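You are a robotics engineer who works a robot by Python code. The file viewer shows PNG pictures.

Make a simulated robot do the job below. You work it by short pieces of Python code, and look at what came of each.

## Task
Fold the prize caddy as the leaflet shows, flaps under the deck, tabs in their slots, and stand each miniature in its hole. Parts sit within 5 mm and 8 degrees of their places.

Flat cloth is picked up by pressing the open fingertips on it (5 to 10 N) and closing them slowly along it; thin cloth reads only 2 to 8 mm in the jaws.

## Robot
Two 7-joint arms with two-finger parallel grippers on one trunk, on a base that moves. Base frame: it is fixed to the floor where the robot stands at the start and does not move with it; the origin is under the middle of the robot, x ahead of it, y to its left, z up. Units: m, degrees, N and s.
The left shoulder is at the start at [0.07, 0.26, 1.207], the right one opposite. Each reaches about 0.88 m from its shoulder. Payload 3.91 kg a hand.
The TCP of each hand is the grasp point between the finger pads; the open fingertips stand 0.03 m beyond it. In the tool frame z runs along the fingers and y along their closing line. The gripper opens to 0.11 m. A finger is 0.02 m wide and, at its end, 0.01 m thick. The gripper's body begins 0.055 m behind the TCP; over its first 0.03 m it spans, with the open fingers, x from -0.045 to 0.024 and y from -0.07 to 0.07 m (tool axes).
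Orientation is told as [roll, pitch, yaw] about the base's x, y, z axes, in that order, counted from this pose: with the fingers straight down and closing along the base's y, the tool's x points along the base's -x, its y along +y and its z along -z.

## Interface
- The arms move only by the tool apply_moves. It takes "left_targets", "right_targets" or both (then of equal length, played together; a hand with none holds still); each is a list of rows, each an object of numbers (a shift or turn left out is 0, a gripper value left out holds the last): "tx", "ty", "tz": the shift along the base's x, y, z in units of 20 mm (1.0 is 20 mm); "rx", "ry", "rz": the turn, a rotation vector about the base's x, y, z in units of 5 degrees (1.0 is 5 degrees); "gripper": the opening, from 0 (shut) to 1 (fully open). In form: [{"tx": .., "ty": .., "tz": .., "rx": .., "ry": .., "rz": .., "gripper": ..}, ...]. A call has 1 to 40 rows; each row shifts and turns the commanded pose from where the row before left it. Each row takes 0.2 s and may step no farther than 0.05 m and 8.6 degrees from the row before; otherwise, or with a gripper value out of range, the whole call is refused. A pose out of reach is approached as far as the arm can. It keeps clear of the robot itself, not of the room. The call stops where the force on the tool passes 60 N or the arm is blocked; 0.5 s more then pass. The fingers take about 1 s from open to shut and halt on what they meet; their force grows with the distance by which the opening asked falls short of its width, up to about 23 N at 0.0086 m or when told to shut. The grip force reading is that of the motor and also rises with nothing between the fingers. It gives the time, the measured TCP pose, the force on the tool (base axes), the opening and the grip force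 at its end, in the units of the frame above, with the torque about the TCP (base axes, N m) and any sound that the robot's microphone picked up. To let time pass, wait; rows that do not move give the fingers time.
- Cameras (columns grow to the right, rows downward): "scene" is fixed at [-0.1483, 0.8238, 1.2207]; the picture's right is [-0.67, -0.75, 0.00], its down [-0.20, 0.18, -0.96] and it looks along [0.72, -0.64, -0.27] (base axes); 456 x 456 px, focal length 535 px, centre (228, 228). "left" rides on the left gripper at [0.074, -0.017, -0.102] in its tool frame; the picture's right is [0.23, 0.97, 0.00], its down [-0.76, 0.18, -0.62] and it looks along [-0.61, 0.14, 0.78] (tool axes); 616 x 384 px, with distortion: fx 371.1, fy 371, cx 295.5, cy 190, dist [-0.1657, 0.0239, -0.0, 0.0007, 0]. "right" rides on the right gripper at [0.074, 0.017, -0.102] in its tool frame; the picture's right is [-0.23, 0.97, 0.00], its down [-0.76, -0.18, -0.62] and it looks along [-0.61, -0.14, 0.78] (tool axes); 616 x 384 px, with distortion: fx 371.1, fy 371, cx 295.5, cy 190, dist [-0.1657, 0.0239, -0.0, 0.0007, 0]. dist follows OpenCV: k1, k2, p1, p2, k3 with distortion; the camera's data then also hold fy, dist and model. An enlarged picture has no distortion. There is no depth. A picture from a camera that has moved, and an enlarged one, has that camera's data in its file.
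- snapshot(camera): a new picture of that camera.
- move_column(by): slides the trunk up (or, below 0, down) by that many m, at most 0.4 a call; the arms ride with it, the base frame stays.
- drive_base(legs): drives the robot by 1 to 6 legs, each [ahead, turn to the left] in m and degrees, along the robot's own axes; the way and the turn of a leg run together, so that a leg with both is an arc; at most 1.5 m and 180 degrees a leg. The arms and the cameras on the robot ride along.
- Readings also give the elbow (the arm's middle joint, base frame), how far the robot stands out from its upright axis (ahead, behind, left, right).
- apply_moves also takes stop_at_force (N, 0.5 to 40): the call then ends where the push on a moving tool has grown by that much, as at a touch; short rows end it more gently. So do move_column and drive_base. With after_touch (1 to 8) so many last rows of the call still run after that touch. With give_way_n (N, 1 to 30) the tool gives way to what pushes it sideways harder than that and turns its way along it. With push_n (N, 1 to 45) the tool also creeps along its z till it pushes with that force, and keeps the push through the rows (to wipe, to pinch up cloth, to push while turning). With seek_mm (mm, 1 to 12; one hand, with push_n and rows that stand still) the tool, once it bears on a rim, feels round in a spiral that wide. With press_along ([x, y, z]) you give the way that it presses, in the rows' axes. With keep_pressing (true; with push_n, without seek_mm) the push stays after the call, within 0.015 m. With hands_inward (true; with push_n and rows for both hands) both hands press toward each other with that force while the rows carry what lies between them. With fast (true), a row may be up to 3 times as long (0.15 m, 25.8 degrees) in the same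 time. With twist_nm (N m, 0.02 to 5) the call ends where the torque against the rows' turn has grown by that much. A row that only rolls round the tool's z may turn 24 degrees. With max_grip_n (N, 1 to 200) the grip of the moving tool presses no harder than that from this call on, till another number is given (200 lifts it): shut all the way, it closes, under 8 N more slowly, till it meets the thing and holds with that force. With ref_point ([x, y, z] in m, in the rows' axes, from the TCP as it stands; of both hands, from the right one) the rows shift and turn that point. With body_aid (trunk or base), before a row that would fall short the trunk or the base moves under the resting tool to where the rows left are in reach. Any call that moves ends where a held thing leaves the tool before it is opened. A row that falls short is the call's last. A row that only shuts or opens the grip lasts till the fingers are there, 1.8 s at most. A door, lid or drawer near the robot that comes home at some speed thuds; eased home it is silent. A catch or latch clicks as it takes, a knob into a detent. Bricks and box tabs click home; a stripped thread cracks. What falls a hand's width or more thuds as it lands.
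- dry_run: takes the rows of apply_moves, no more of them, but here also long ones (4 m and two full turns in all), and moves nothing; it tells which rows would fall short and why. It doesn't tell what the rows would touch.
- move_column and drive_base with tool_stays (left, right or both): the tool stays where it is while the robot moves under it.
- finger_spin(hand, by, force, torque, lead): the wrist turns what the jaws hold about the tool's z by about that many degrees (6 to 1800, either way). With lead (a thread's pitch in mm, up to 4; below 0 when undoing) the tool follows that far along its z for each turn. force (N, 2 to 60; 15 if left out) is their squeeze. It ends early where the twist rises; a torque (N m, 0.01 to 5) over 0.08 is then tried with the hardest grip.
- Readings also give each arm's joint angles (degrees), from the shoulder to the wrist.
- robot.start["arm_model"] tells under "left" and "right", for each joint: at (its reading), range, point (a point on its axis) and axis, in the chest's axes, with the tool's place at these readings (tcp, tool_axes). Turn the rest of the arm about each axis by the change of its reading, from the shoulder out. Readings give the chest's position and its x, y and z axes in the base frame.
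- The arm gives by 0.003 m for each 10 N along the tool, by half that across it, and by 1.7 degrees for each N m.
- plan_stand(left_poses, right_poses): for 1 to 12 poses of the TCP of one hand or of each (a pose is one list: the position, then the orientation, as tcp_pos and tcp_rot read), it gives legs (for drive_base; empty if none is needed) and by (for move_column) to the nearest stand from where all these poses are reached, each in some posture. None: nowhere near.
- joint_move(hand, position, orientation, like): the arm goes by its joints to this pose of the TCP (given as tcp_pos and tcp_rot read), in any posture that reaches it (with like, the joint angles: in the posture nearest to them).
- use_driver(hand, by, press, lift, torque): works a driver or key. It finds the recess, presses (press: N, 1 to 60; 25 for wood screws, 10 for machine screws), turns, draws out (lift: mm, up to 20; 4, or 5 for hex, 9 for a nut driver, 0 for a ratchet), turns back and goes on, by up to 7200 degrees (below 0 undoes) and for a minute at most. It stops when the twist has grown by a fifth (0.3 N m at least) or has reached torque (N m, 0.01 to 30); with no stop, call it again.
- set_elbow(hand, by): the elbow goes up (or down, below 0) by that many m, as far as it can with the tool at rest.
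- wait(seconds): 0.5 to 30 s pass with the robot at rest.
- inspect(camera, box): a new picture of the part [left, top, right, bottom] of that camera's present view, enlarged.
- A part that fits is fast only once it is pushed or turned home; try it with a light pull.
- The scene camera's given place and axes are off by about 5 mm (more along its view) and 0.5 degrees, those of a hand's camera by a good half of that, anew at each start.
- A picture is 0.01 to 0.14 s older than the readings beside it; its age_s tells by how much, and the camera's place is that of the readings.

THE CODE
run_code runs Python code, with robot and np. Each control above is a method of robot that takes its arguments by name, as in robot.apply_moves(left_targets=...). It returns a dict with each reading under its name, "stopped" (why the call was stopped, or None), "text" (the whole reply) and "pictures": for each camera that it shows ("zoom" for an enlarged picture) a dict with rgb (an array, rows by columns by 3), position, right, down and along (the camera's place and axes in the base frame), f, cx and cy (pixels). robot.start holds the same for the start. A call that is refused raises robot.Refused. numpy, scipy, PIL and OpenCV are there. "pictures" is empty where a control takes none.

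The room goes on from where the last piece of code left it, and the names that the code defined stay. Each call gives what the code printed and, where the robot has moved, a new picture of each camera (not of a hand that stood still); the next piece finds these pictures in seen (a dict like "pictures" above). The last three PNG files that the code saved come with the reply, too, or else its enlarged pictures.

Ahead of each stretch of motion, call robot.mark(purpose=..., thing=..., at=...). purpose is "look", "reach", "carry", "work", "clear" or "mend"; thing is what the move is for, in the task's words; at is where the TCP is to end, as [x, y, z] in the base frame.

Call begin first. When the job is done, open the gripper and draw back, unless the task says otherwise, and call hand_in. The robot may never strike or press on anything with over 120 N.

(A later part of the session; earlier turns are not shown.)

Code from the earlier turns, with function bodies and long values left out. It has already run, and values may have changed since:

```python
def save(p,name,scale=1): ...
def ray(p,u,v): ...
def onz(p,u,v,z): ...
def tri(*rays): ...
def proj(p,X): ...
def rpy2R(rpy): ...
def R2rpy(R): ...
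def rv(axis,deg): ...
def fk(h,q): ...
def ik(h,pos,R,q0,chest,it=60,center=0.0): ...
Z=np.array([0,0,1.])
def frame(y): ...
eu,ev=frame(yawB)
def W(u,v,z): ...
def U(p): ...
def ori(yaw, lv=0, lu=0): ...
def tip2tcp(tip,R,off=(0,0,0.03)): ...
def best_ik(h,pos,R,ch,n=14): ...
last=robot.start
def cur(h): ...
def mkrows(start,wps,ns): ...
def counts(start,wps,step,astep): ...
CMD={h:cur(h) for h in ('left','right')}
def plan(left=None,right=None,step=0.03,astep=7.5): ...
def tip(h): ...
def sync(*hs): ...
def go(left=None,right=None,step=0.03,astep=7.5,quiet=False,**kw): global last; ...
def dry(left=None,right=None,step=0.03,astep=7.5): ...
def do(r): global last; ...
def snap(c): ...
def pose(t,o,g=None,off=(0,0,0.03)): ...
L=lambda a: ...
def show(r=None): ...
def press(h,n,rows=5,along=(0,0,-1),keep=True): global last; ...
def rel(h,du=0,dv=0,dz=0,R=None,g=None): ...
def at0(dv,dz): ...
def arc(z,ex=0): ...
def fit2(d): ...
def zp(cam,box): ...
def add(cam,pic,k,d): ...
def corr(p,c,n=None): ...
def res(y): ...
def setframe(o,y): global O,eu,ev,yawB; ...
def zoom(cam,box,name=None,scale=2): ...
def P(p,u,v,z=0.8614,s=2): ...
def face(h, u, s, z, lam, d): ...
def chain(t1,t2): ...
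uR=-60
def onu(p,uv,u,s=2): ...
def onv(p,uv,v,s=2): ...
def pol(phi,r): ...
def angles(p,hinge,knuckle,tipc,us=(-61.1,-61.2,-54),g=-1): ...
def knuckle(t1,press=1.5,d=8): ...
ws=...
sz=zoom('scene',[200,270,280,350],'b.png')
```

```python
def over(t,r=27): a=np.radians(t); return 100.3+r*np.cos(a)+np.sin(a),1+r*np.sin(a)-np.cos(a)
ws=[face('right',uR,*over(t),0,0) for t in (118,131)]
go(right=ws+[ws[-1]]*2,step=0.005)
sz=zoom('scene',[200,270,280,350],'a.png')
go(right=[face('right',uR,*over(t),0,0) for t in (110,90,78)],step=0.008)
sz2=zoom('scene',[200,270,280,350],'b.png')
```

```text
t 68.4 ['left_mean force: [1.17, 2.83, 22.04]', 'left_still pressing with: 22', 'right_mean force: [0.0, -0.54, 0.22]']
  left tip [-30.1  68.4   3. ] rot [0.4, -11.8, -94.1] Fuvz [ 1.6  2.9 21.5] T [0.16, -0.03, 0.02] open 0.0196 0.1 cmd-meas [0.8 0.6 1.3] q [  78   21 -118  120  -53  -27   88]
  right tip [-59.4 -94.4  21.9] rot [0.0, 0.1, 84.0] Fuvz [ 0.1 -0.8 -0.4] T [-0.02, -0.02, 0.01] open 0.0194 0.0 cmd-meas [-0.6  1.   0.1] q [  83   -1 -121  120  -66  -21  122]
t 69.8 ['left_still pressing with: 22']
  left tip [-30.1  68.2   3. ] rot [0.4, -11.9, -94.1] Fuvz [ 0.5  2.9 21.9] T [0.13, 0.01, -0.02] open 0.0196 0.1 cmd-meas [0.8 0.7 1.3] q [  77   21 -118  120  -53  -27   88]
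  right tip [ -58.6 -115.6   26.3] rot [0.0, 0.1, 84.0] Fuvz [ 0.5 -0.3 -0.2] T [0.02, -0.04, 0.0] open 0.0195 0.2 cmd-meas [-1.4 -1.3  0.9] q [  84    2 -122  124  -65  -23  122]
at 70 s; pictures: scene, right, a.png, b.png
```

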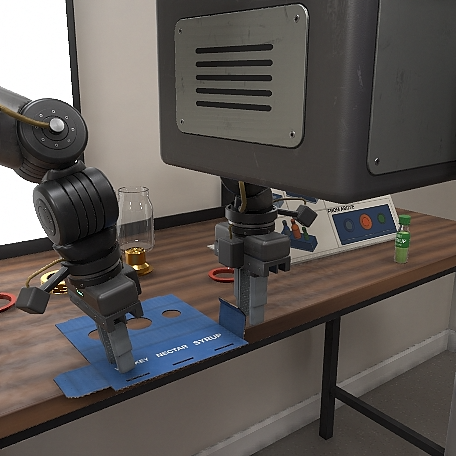

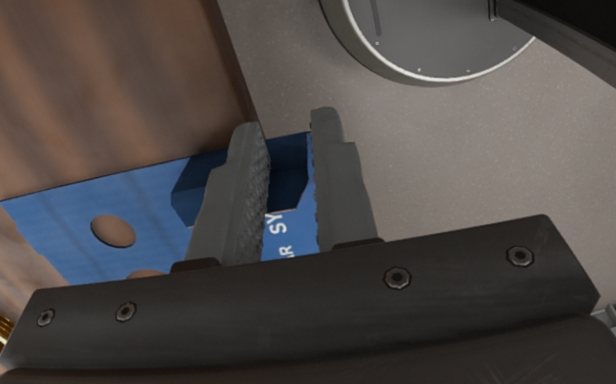

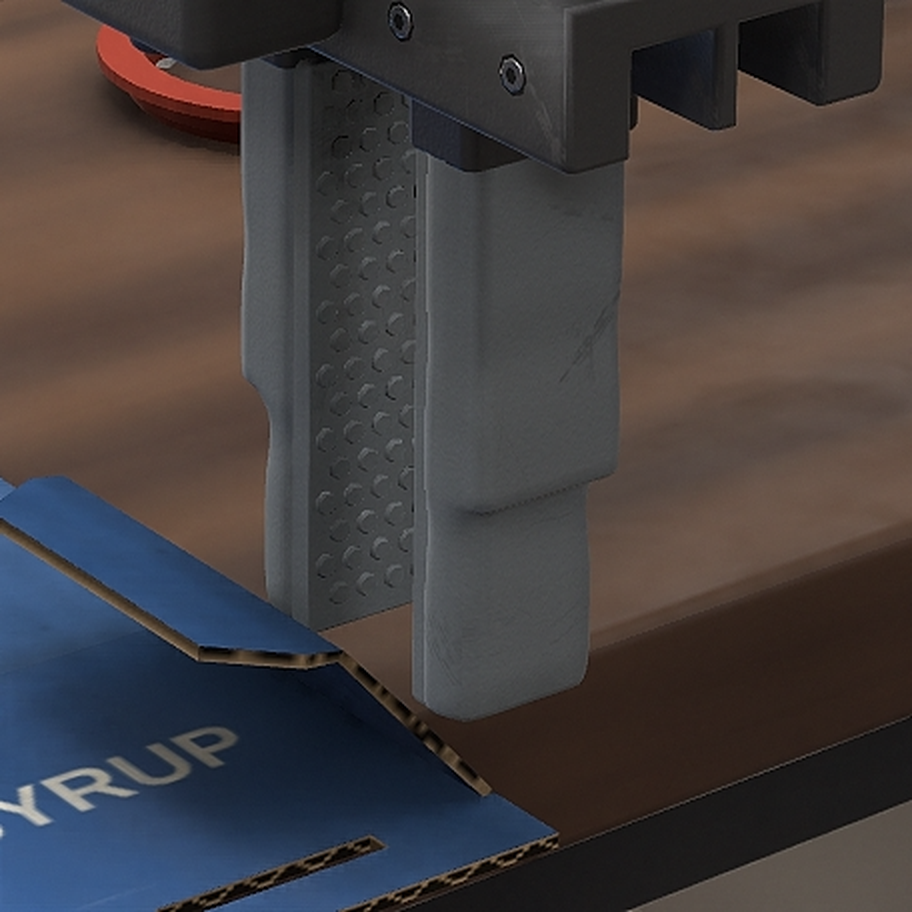

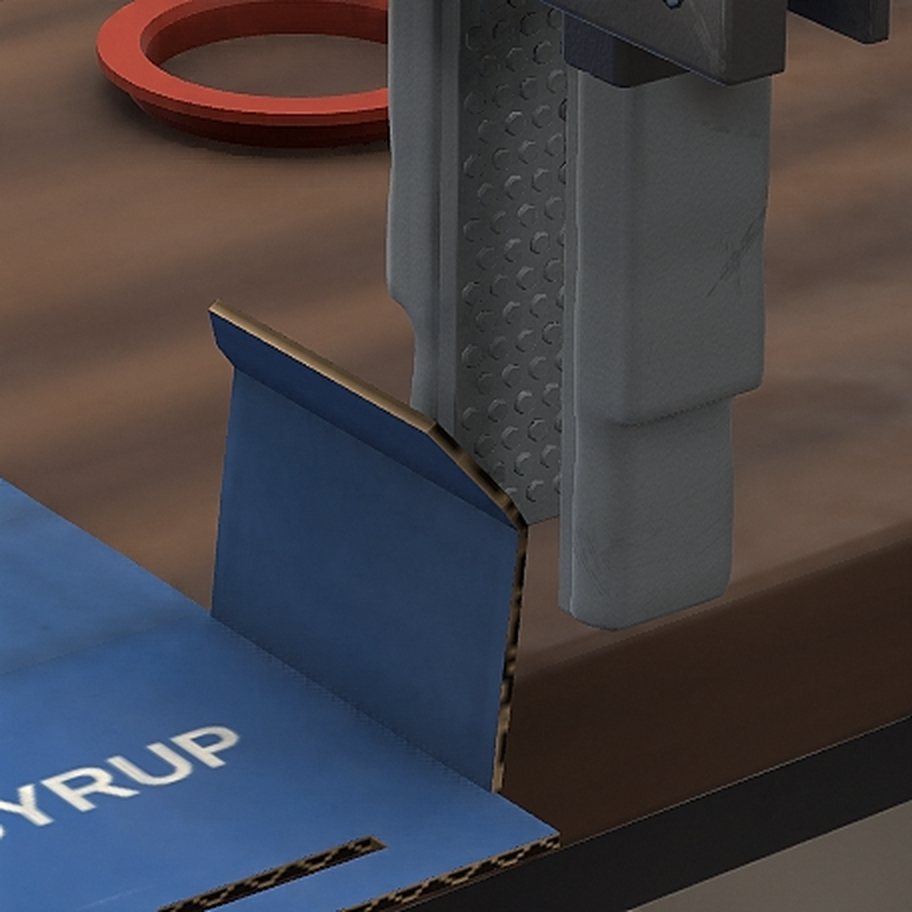

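```python
angles(sz,(488,793),(339,657),(200,653))
angles(sz2,(498,793),(523,526),(432,427))
rz=zoom('right',[150,90,350,240],'a.png')
```

```text
[ -61.1 -100.5    1.2] [-61.2 -77.5  26.3] [-54.  -62.2  28.3] l 34.0 15.4 wall 132.5 flap abs 172.6 rel 40.1
[ -61.1 -102.1    0.7] [ -61.2 -105.4   35.9] [-54.  -96.7  48.7] l 35.4 15.5 wall 84.6 flap abs 124.2 rel 39.6
at 70 s; pictures: a.png
```

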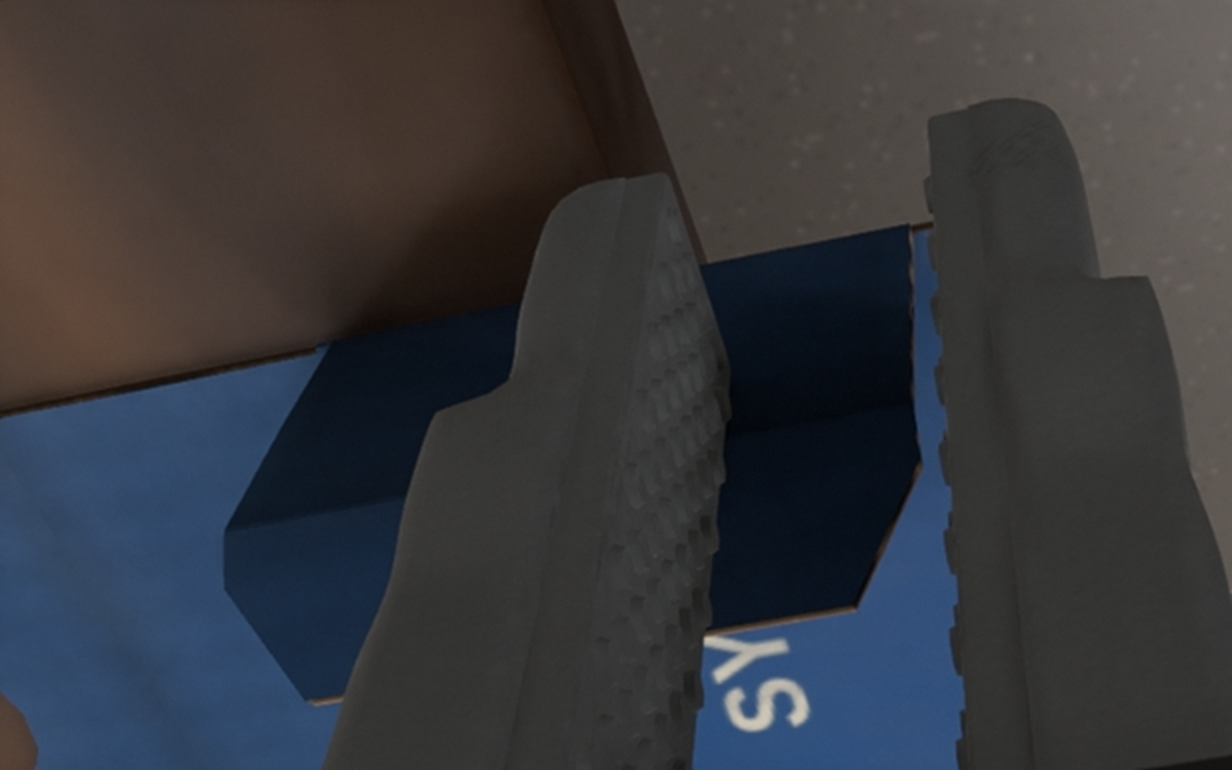

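```python
go(right=[face('right',uR,114,27,0,0)],step=0.008)
sz2=zoom('scene',[200,270,280,350],'b.png')
do(robot.wait(seconds=5))
sz3=zoom('scene',[200,270,280,350],'c.png')
```

```text
t 70.4 ['left_still pressing with: 22']
  left tip [-30.2  68.2   3. ] rot [0.3, -11.8, -94.1] Fuvz [-0.2  2.7 21.1] T [0.14, 0.04, 0.02] open 0.0196 0.0 cmd-meas [0.8 0.7 1.3] q [  77   21 -118  120  -53  -27   88]
  right tip [ -59.8 -123.6   27.1] rot [0.0, 0.0, 84.0] Fuvz [0.2 0.1 0.1] T [0.02, 0.01, -0.01] open 0.0194 0.0 cmd-meas [-0.2 -0.4 -0.1] q [  84    3 -123  124  -65  -23  122]
t 75.4 ['left_mean force: [0.78, 2.09, 21.65]', 'left_still pressing with: 22', 'right_mean force: [0.04, -0.15, 0.11]']
  left tip [-30.2  68.    3. ] rot [0.3, -11.9, -94.1] Fuvz [-0.3  1.8 22.2] T [0.15, 0.0, 0.02] open 0.0196 0.1 cmd-meas [0. 0. 0.] q [  77   21 -118  120  -53  -27   88]
  right tip [ -60.  -123.4   27.2] rot [0.0, 0.1, 84.0] Fuvz [-0.  -0.5  0.4] T [0.01, 0.02, 0.01] open 0.0194 0.1 cmd-meas [ 0. -0.  0.] q [  84    3 -123  124  -65  -23  122]
[0.0428, 0.4258, -2.1] [0.0454, 0.4257, 1.3392] [0.518, 0.284, 0.445, 0.335]
at 75 s; pictures: scene, right, b.png, c.png
```

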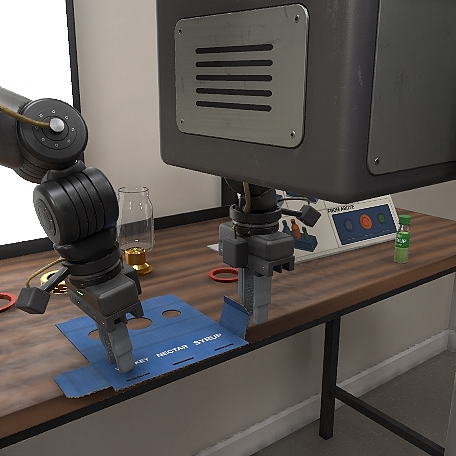

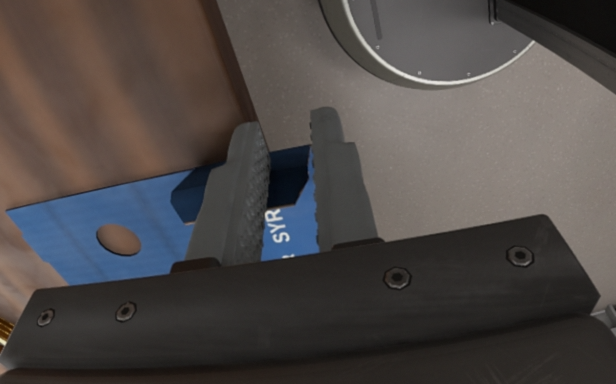

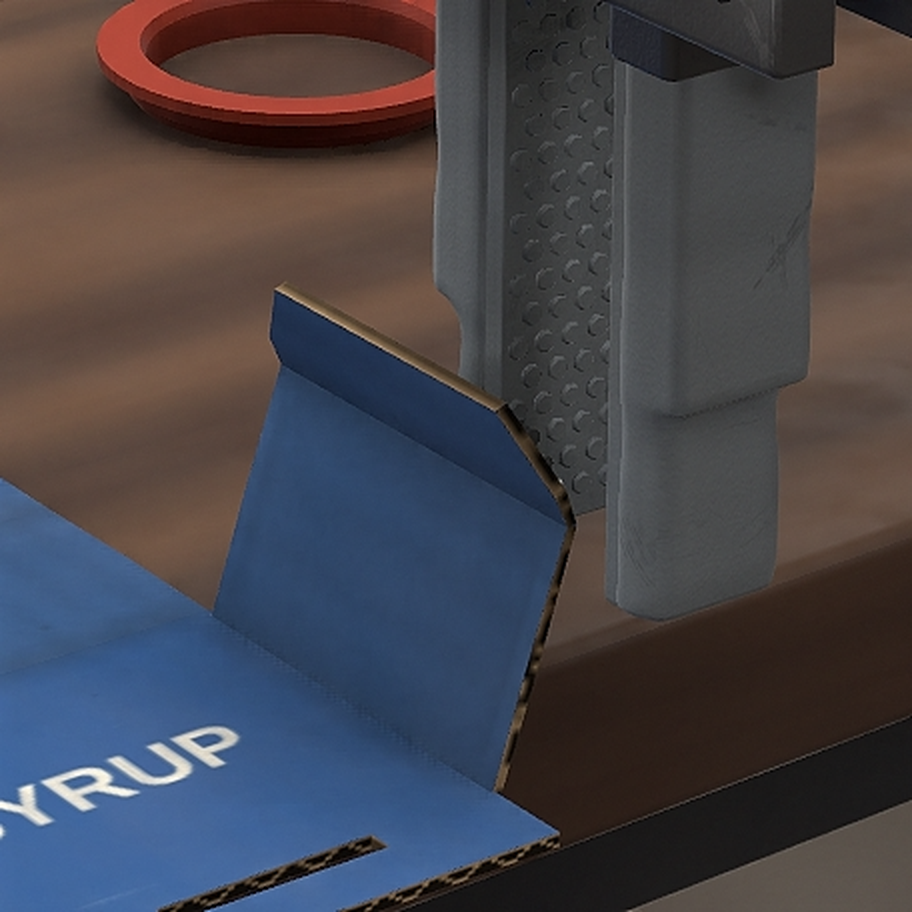

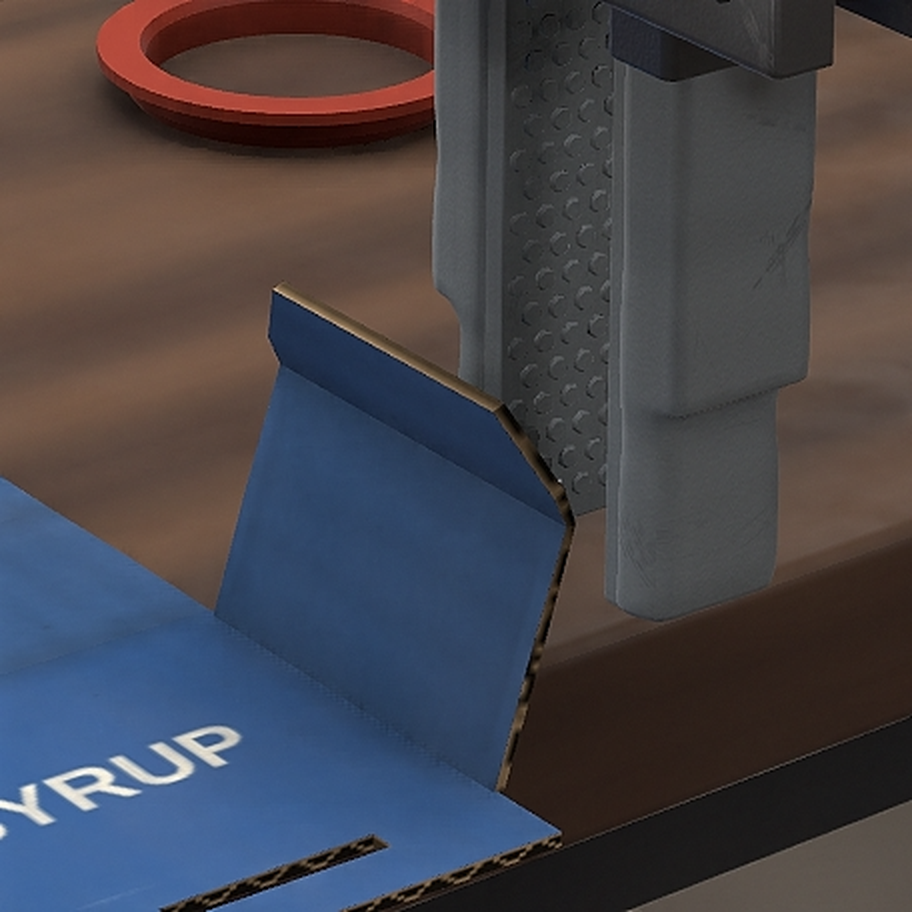

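```python
angles(sz3,(501,793),(572,525),(500,407))
def over(t,r=27): a=np.radians(t); return 100.5+r*np.cos(a)+2*np.sin(a),2+r*np.sin(a)-2*np.cos(a)
ws=[face('right',uR,*over(t),0,0) for t in (90,110,130,145,156,164)]
go(right=ws+[ws[-1]]*3,step=0.007)
sz=zoom('scene',[190,280,270,360],'a.png')
go(right=[face('right',uR,*over(t),0,0) for t in (140,115,90,68)],step=0.008)
sz2=zoom('scene',[200,270,280,350],'b.png')
```

```text
[ -61.1 -102.6    0.6] [ -61.2 -113.1   33.9] [ -54.  -107.2   48.6] l 34.9 15.8 wall 72.5 flap abs 111.9 rel 39.4
t 78.0 ['left_mean force: [1.0, 1.53, 21.5]', 'left_still pressing with: 22', 'right_mean force: [-0.01, -0.42, 0.04]']
  left tip [-31.3  67.9   4.2] rot [0.3, -11.9, -94.1] Fuvz [ 0.2  2.  21.7] T [0.16, -0.01, -0.01] open 0.0196 0.2 cmd-meas [ 1.1  0.1 -1.2] q [  77   21 -118  120  -53  -27   88]
  right tip [-59.  -86.5  11.4] rot [-0.2, -0.1, 84.7] Fuvz [ 1.4 -0.7  1.1] T [0.0, -0.01, -0.03] open 0.0195 0.6 cmd-meas [-0.9  1.5 -0. ] q [  81   -2 -122  118  -65  -22  120]
t 79.9 ['left_still pressing with: 22']
  left tip [-31.4  67.8   4.2] rot [0.3, -11.9, -94.1] Fuvz [-0.2  1.1 21.2] T [0.11, 0.02, -0.03] open 0.0197 0.1 cmd-meas [ 1.2  0.2 -1.2] q [  77   21 -118  120  -53  -27   88]
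  right tip [ -58.3 -124.1   27. ] rot [-0.2, -0.2, 84.6] Fuvz [-0.8  0.   0.8] T [0.04, 0.0, -0.01] open 0.0194 0.2 cmd-meas [-1.6  1.7 -0.7] q [  83    3 -122  124  -66  -24  121]
at 80 s; pictures: scene, a.png, b.png
```

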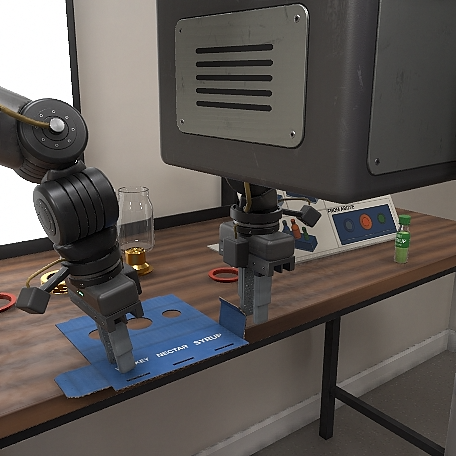

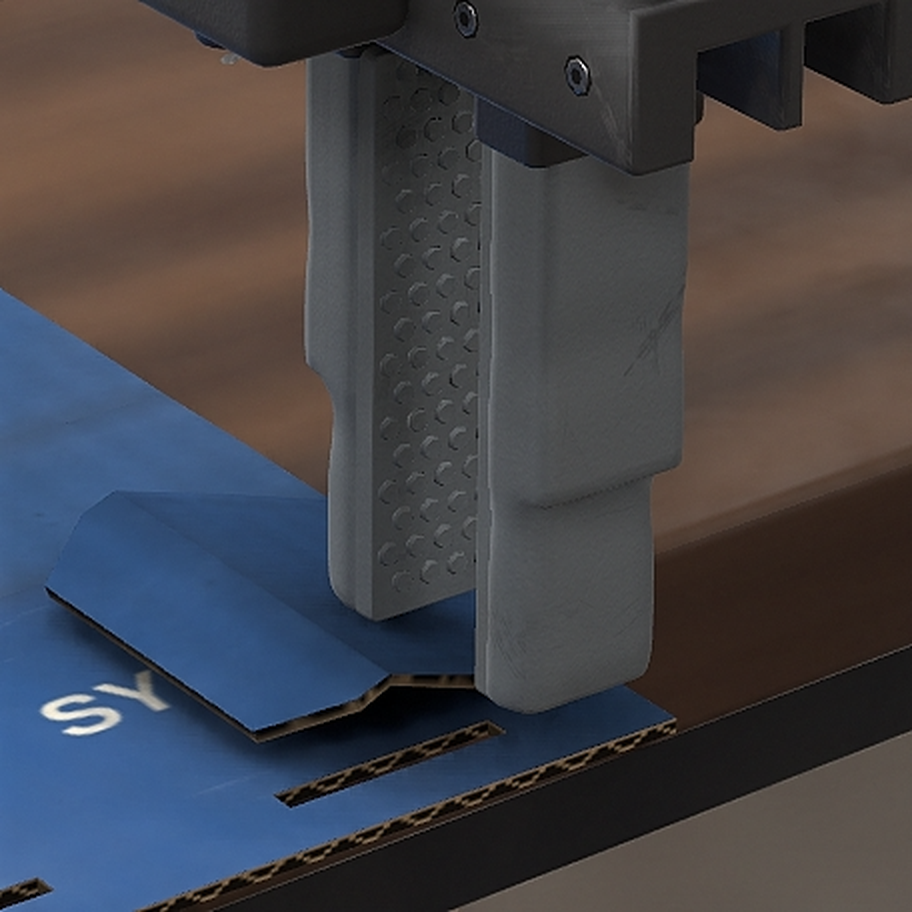

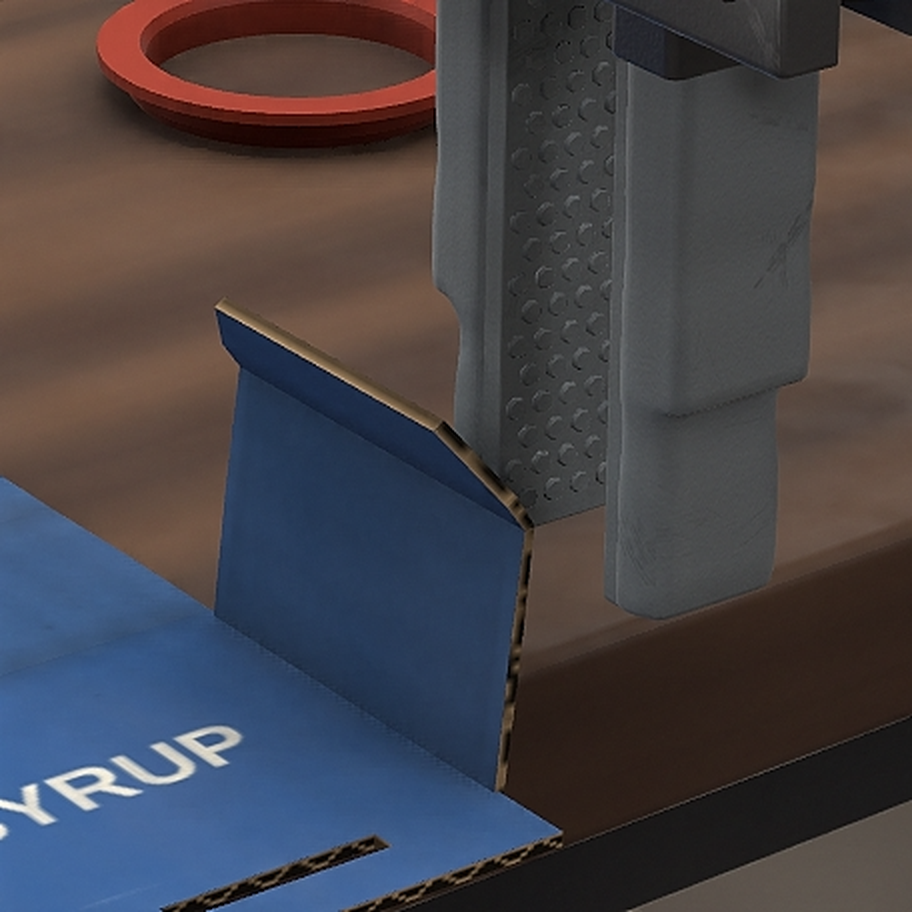

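```python
angles(sz2,(502,793),(528,526),(438,425))
robot.mark(purpose='reach',thing='prize caddy floor (hold it down)',at=L(pose((-26,-35,4),(90,-12))[0]))
go(right=[pose((-52,-122,60),(90,-3)),pose((-40,-90,66),(90,-7)),pose((-29,-50,55),(90,-11)),pose((-26,-35,10),(90,-12))],step=0.025,quiet=True)
go(right=[rel('right',dz=-10)],step=0.003,stop_at_force=3,quiet=True)
press('right',20,rows=4)
robot.mark(purpose='work',thing='prize caddy (slide its left end over the table edge)',at=L(rel('left',du=-6)[0]))
sync('left')
go(left=[CMD['left']]*2+[rel('left',du=-6.5,R=rv(Z,2.5)@CMD['left'][1])],step=0.003,push_n=9,press_along=[0,0,-1])
sa2=zoom('scene',[50,310,160,420],'a.png')
sb2=zoom('scene',[170,275,280,385],'b.png')
```

```text
[ -61.1 -102.7    0.5] [ -61.2 -106.2   35.7] [-54.  -97.6  48.7] l 35.4 15.6 wall 84.3 flap abs 123.5 rel 39.2
t 84.2 ['left_mean force: [1.61, 1.21, 21.28]', 'left_still pressing with: 22', 'right_mean force: [-0.3, -0.41, 15.13]', 'right_still pressing with: 20']
  left tip [-31.4  67.7   4.1] rot [0.6, -11.9, -94.1] Fuvz [ 2.3  2.1 24.1] T [0.17, -0.02, -0.02] open 0.0197 0.1 cmd-meas [ 1.3  0.3 -1.1] q [  77   21 -118  120  -53  -27   88]
  right tip [-24.  -36.3   4.8] rot [-0.5, -12.4, 84.7] Fuvz [ 0.8  0.7 21.6] T [-0.1, 0.04, -0.01] open 0.0194 0.1 cmd-meas [-0. -0. -0.] q [  78    4 -118  111  -54  -25  104]
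t 85.8 ['right_still pressing with: 20']
  left tip [-34.7  67.6   3.9] rot [0.7, -12.2, -91.6] Fuvz [ 5.9 -0.6  8.9] T [0.0, -0.14, -0.02] open 0.0196 0.1 cmd-meas [-0. -0.  0.] q [  77   22 -118  121  -53  -29   91]
  right tip [-24.3 -36.3   4.9] rot [-0.3, -12.4, 84.8] Fuvz [-1.7  0.  18.2] T [-0.03, 0.07, 0.06] open 0.0194 0.2 cmd-meas [ 0.1 -0.1 -0.1] q [  78    4 -118  112  -54  -25  104]
at 86 s; pictures: scene, right, left, a.png, b.png
```

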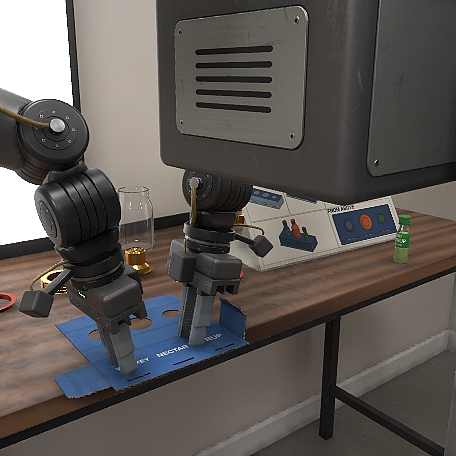

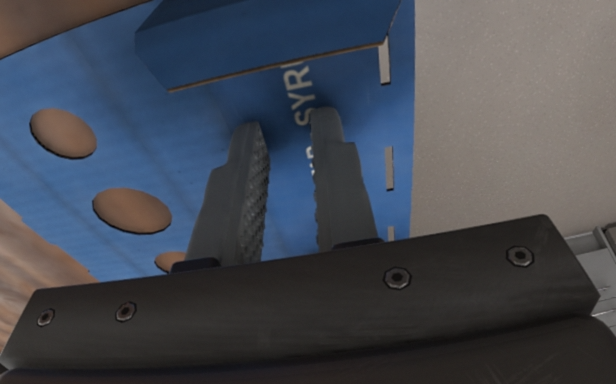

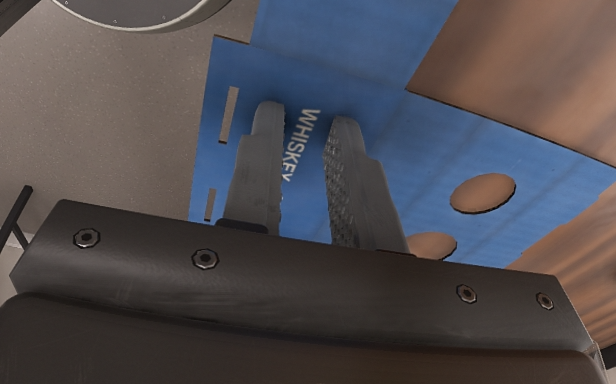

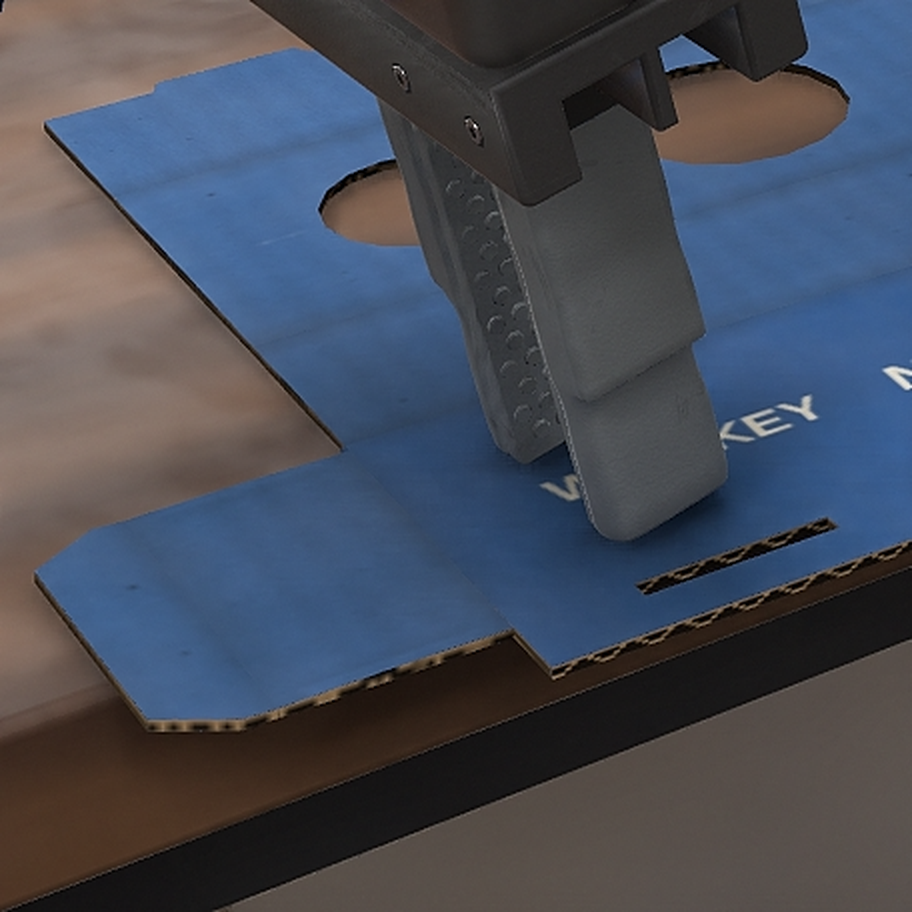

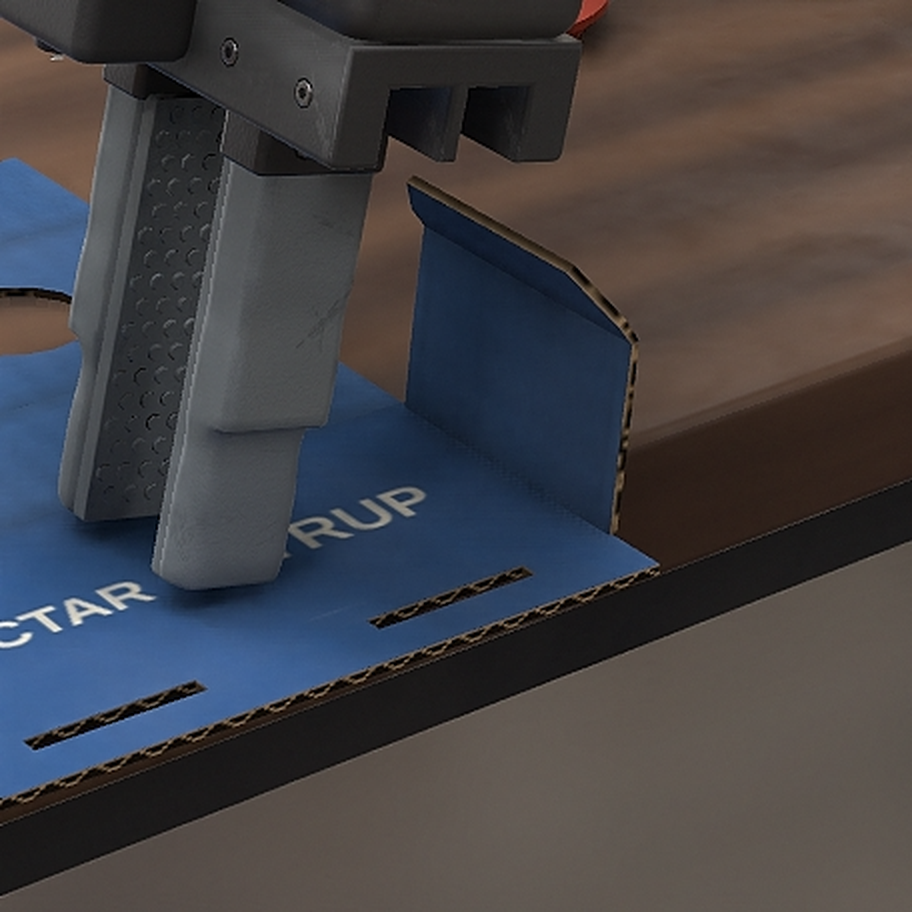

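```python
A2={'farL':(44,123),'c1L':(343,451),'hingeL_front':(510,629),'frontL':(553,670),'slotL_a':(636,586),'slotL_c':(839,527)}
B2={'frontR':(659,567),'slotR_a':(366,620),'slotR_c':(534,575)}
setframe(*fit2({**{k:P(sa2,*v) for k,v in A2.items()},**{k:P(sb2,*v) for k,v in B2.items()}}))
robot.mark(purpose='reach',thing='left end wall of the caddy',at=L(face('left',-65,152,0,20,16)[0]))
go(left=[pose((-38,80,20),(-90,13)),pose((-63,172,15),(-90,20))],step=0.03)
sync('left')
lz=zoom('left',[220,60,470,250],'a.png')
```

```text
fit [0.4203 0.4439] -5.597170305120452 res [1.  0.1 0.2 0.7 0.5 0.3 0.8 0.3 0.3]
t 88.0 ['right_still pressing with: 20']
  left tip [-66.1 173.5  10. ] rot [-0.4, -19.6, -95.6] Fuvz [-0.1  0.4  0.3] T [0.0, 0.02, 0.0] open 0.0202 0.0 cmd-meas [ 2.8 -1.3  4.9] q [  74   48 -120  127  -41  -24   61]
  right tip [-21.8 -35.2   4.9] rot [-0.2, -12.2, 84.8] Fuvz [-1.6 -2.3 21.7] T [-0.11, 0.1, 0.05] open 0.0194 0.2 cmd-meas [ 0.  -0.2 -0.1] q [  78    4 -118  111  -54  -25  104]
at 88 s; pictures: scene, left, a.png
```

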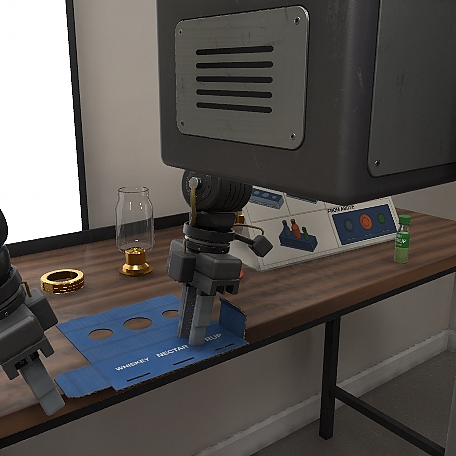

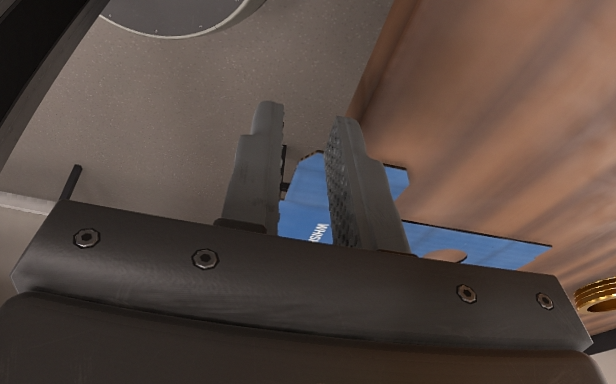

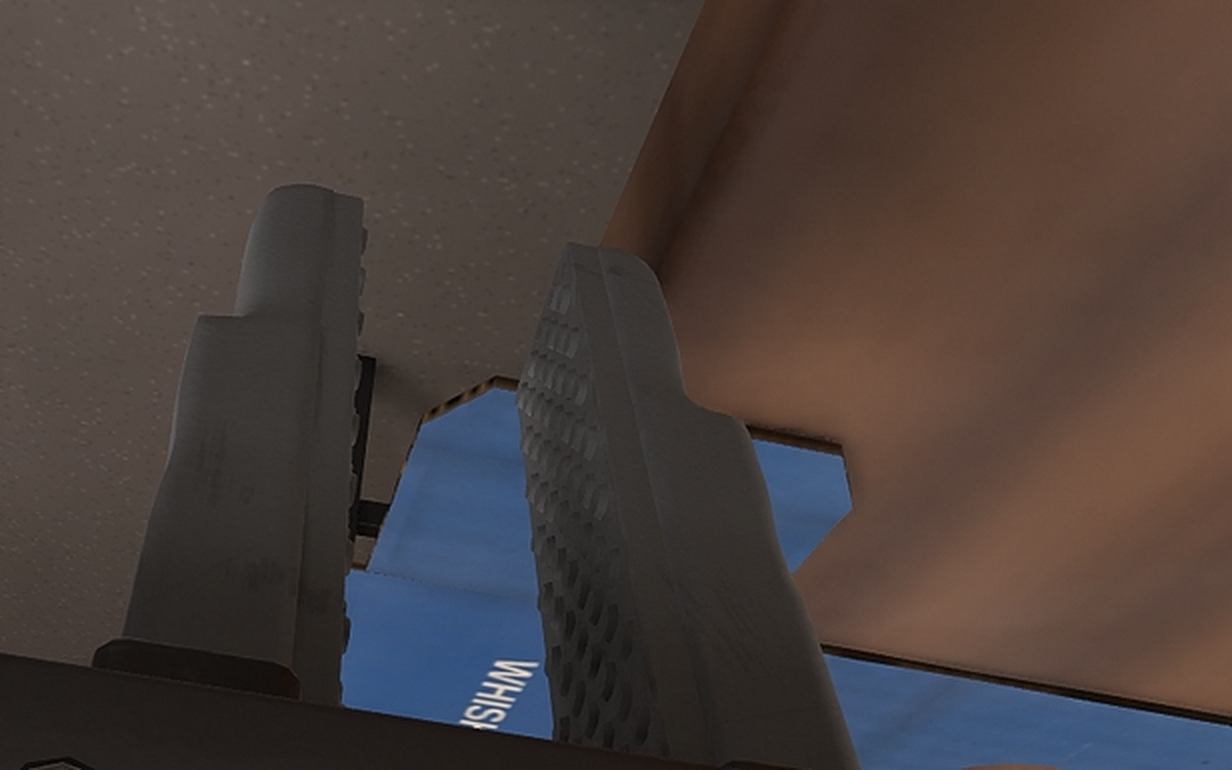

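```python
print([U(P(lz,*v,z=0.8622)) for v in ((495,388),(842,454),(422,423))],U(P(lz,367,571)))
print('top',[U(P(lz,*v,z=0.858)) for v in ((772,5),(665,250))])
for zb in (0.835,0.83): print('bottom',[U(P(lz,*v,z=zb)) for v in ((701,2),(603,241))],U(P(sa2,910,568,z=zb)),U(P(sa2,5,905,z=zb)))
print(U(P(sa2,5,742,z=0.8575)),last['chest position'])
```

```text
[array([-54.7, 149.1,   2.7]), array([ -8.4, 149.6,   2.7]), array([-61.9, 139.1,   2.7])] [-61.4  97.9   1.9]
top [array([-44. , 207.5,  -1.5]), array([-41.8, 174.1,  -1.5])]
bottom [array([-43.1, 189.9, -24.5]), array([-41.3, 150.8, -24.5])] [-42.2  25.2 -24.5] [-44.8 170.2 -24.5]
bottom [array([-41.5, 186.4, -29.5]), array([-39.6, 145.8, -29.5])] [-34.9  21.4 -29.5] [-37.5 168.2 -29.5]
[-40.6 166.9  -2. ] [0.0445, 0.4245, 1.3361]
at 88 s; pictures: none, as the robot has not moved
```

```python
CMD['left']=(CMD['left'][0]+ev*0.002,CMD['left'][1])
uL=-64.5
go(left=[face('left',uL,157,2,20,12),face('left',uL,152,0,20,17)],step=0.006,stop_at_force=8)
if not last['stopped']:
    robot.mark(purpose='work',thing='left end wall of the caddy (fold it up)',at=L(face('left',uL,*over(170),0,0)[0]))
    ws=[face('left',uL,*chain(a,b),lam,17) for a,b,lam in ((3,10,20),(8,14,17),(14,18,12))]+[face('left',uL,*pol(ph,r),lam,17) for ph,r,lam in ((23,49.3,4),(25,47.8,-4),(26,45.5,-8),(26,43,-6))]
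    go(left=ws,step=0.004,astep=5)
sz=zoom('scene',[35,335,125,425],'b.png')
```

```text
t 90.5 ['right_still pressing with: 20']
  left tip [-64.7 154.5 -18.1] rot [-0.3, -20.4, -95.4] Fuvz [-0.  -0.6  0.2] T [0.03, 0.01, 0.02] open 0.0202 0.0 cmd-meas [ 0.1  0.9 -1.2] q [  70   45 -119  123  -38  -25   58]
  right tip [-21.6 -35.2   4.9] rot [-0.4, -12.3, 84.8] Fuvz [-1.3 -0.1 19.2] T [-0.07, 0.09, 0.06] open 0.0194 0.1 cmd-meas [-0.1 -0.2 -0.1] q [  78    4 -118  112  -54  -25  104]
t 93.4 ['right_still pressing with: 20']
  left tip [-63.3 149.1   4.9] rot [0.1, 6.1, -95.5] Fuvz [-0.3  1.2  0.8] T [-0.01, -0.04, 0.06] open 0.0202 0.1 cmd-meas [-1.1  1.6 -0.9] q [  80   15 -126  126  -70  -28  107]
  right tip [-21.5 -35.6   4.9] rot [-0.3, -12.2, 84.8] Fuvz [-0.7 -1.2 18. ] T [-0.08, 0.07, 0.09] open 0.0194 0.2 cmd-meas [-0.2  0.2 -0.1] q [  78    4 -118  112  -54  -25  104]
at 93 s; pictures: scene, left, b.png
```

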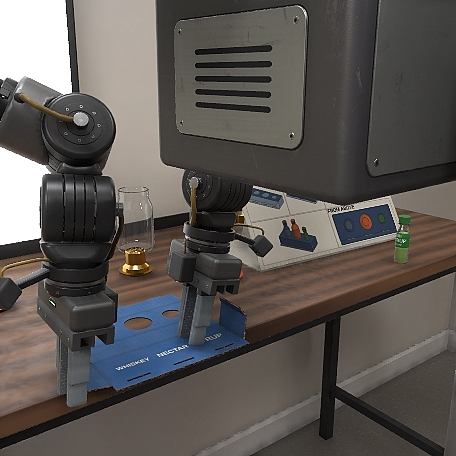

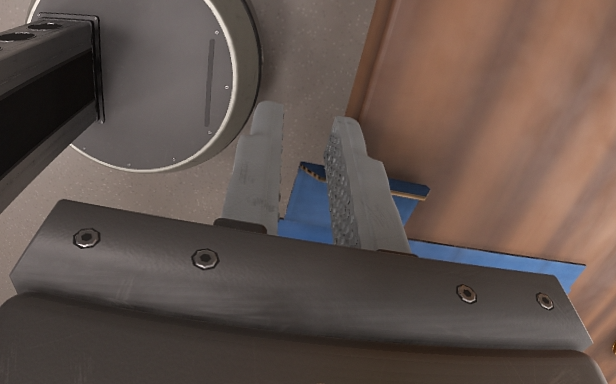

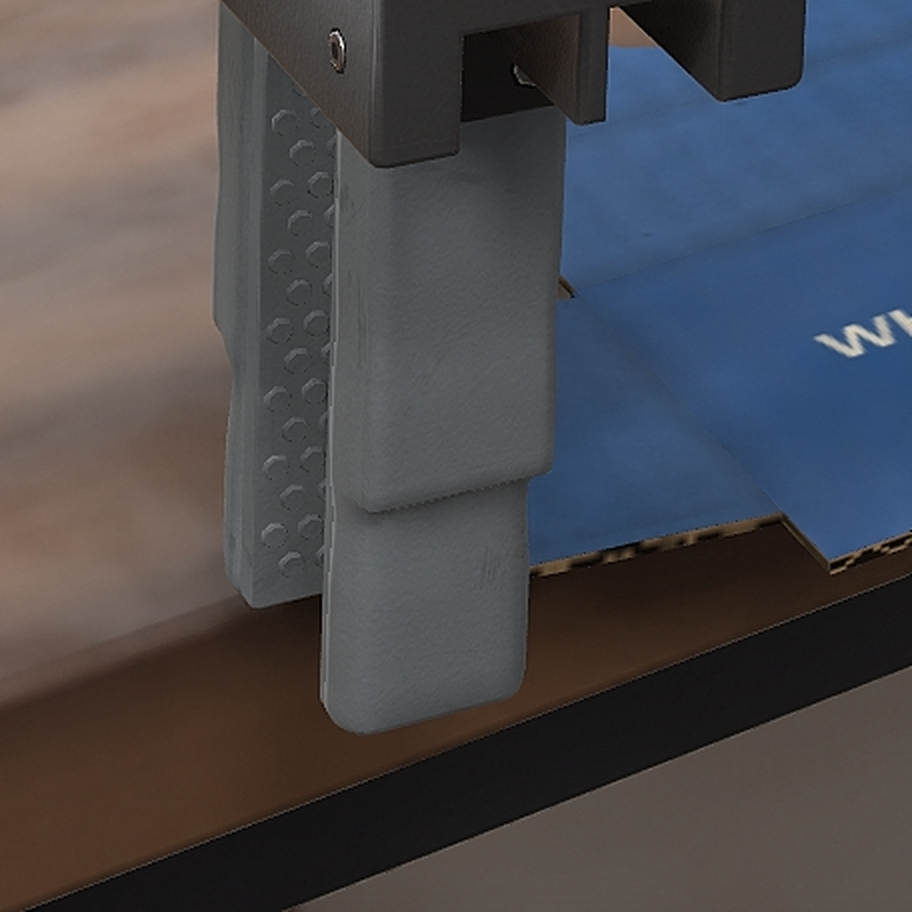

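```python
ws=[face('left',uL,137.8,-5.5,0,0)]+[face('left',uL,*knuckle(t,2.0),0,0) for t in (8,18,30,45,60,75,90)]+[face('left',uL,*over(t),0,0) for t in (110,130,146,160,170)]
go(left=ws+[ws[-1]]*3,step=0.0062)
sz=zoom('scene',[70,320,160,410],'a.png')
go(left=[face('left',uL,*over(t),0,0) for t in (140,115,90,72)],step=0.008)
sz2=zoom('scene',[60,315,150,405],'b.png')
lz=zoom('left',[260,80,470,240],'c.png')
```

```text
t 98.6 ['left_mean force: [-0.08, -0.03, 0.42]', 'right_mean force: [-0.9, -2.72, 19.06]', 'right_still pressing with: 20']
  left tip [-63.5  81.2  10.5] rot [0.0, -0.1, -95.4] Fuvz [0.3 0.1 0.5] T [-0.01, 0.01, 0.02] open 0.0202 0.3 cmd-meas [-1.   3.  -1.8] q [  80   10 -122  124  -67  -27  109]
  right tip [-21.4 -35.6   4.9] rot [-0.3, -12.2, 84.8] Fuvz [-0.9 -2.8 19.1] T [-0.13, 0.04, 0.02] open 0.0194 0.0 cmd-meas [-0.3  0.2 -0.1] q [  78    4 -118  112  -54  -25  104]
t 100.5 ['right_still pressing with: 20']
  left tip [-63.5 117.1  29.1] rot [0.0, -0.2, -95.4] Fuvz [ 0.9 -0.1 -0.1] T [0.02, -0.01, 0.0] open 0.0202 0.0 cmd-meas [-1.   3.5 -2. ] q [  82   16 -122  130  -67  -27  107]
  right tip [-21.4 -35.4   4.9] rot [-0.3, -12.2, 84.7] Fuvz [-0.4 -2.  19. ] T [-0.15, 0.09, 0.04] open 0.0194 0.0 cmd-meas [-0.3 -0.  -0.1] q [  78    4 -118  112  -54  -25  104]
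at 101 s; pictures: scene, left, a.png, b.png, c.png
```

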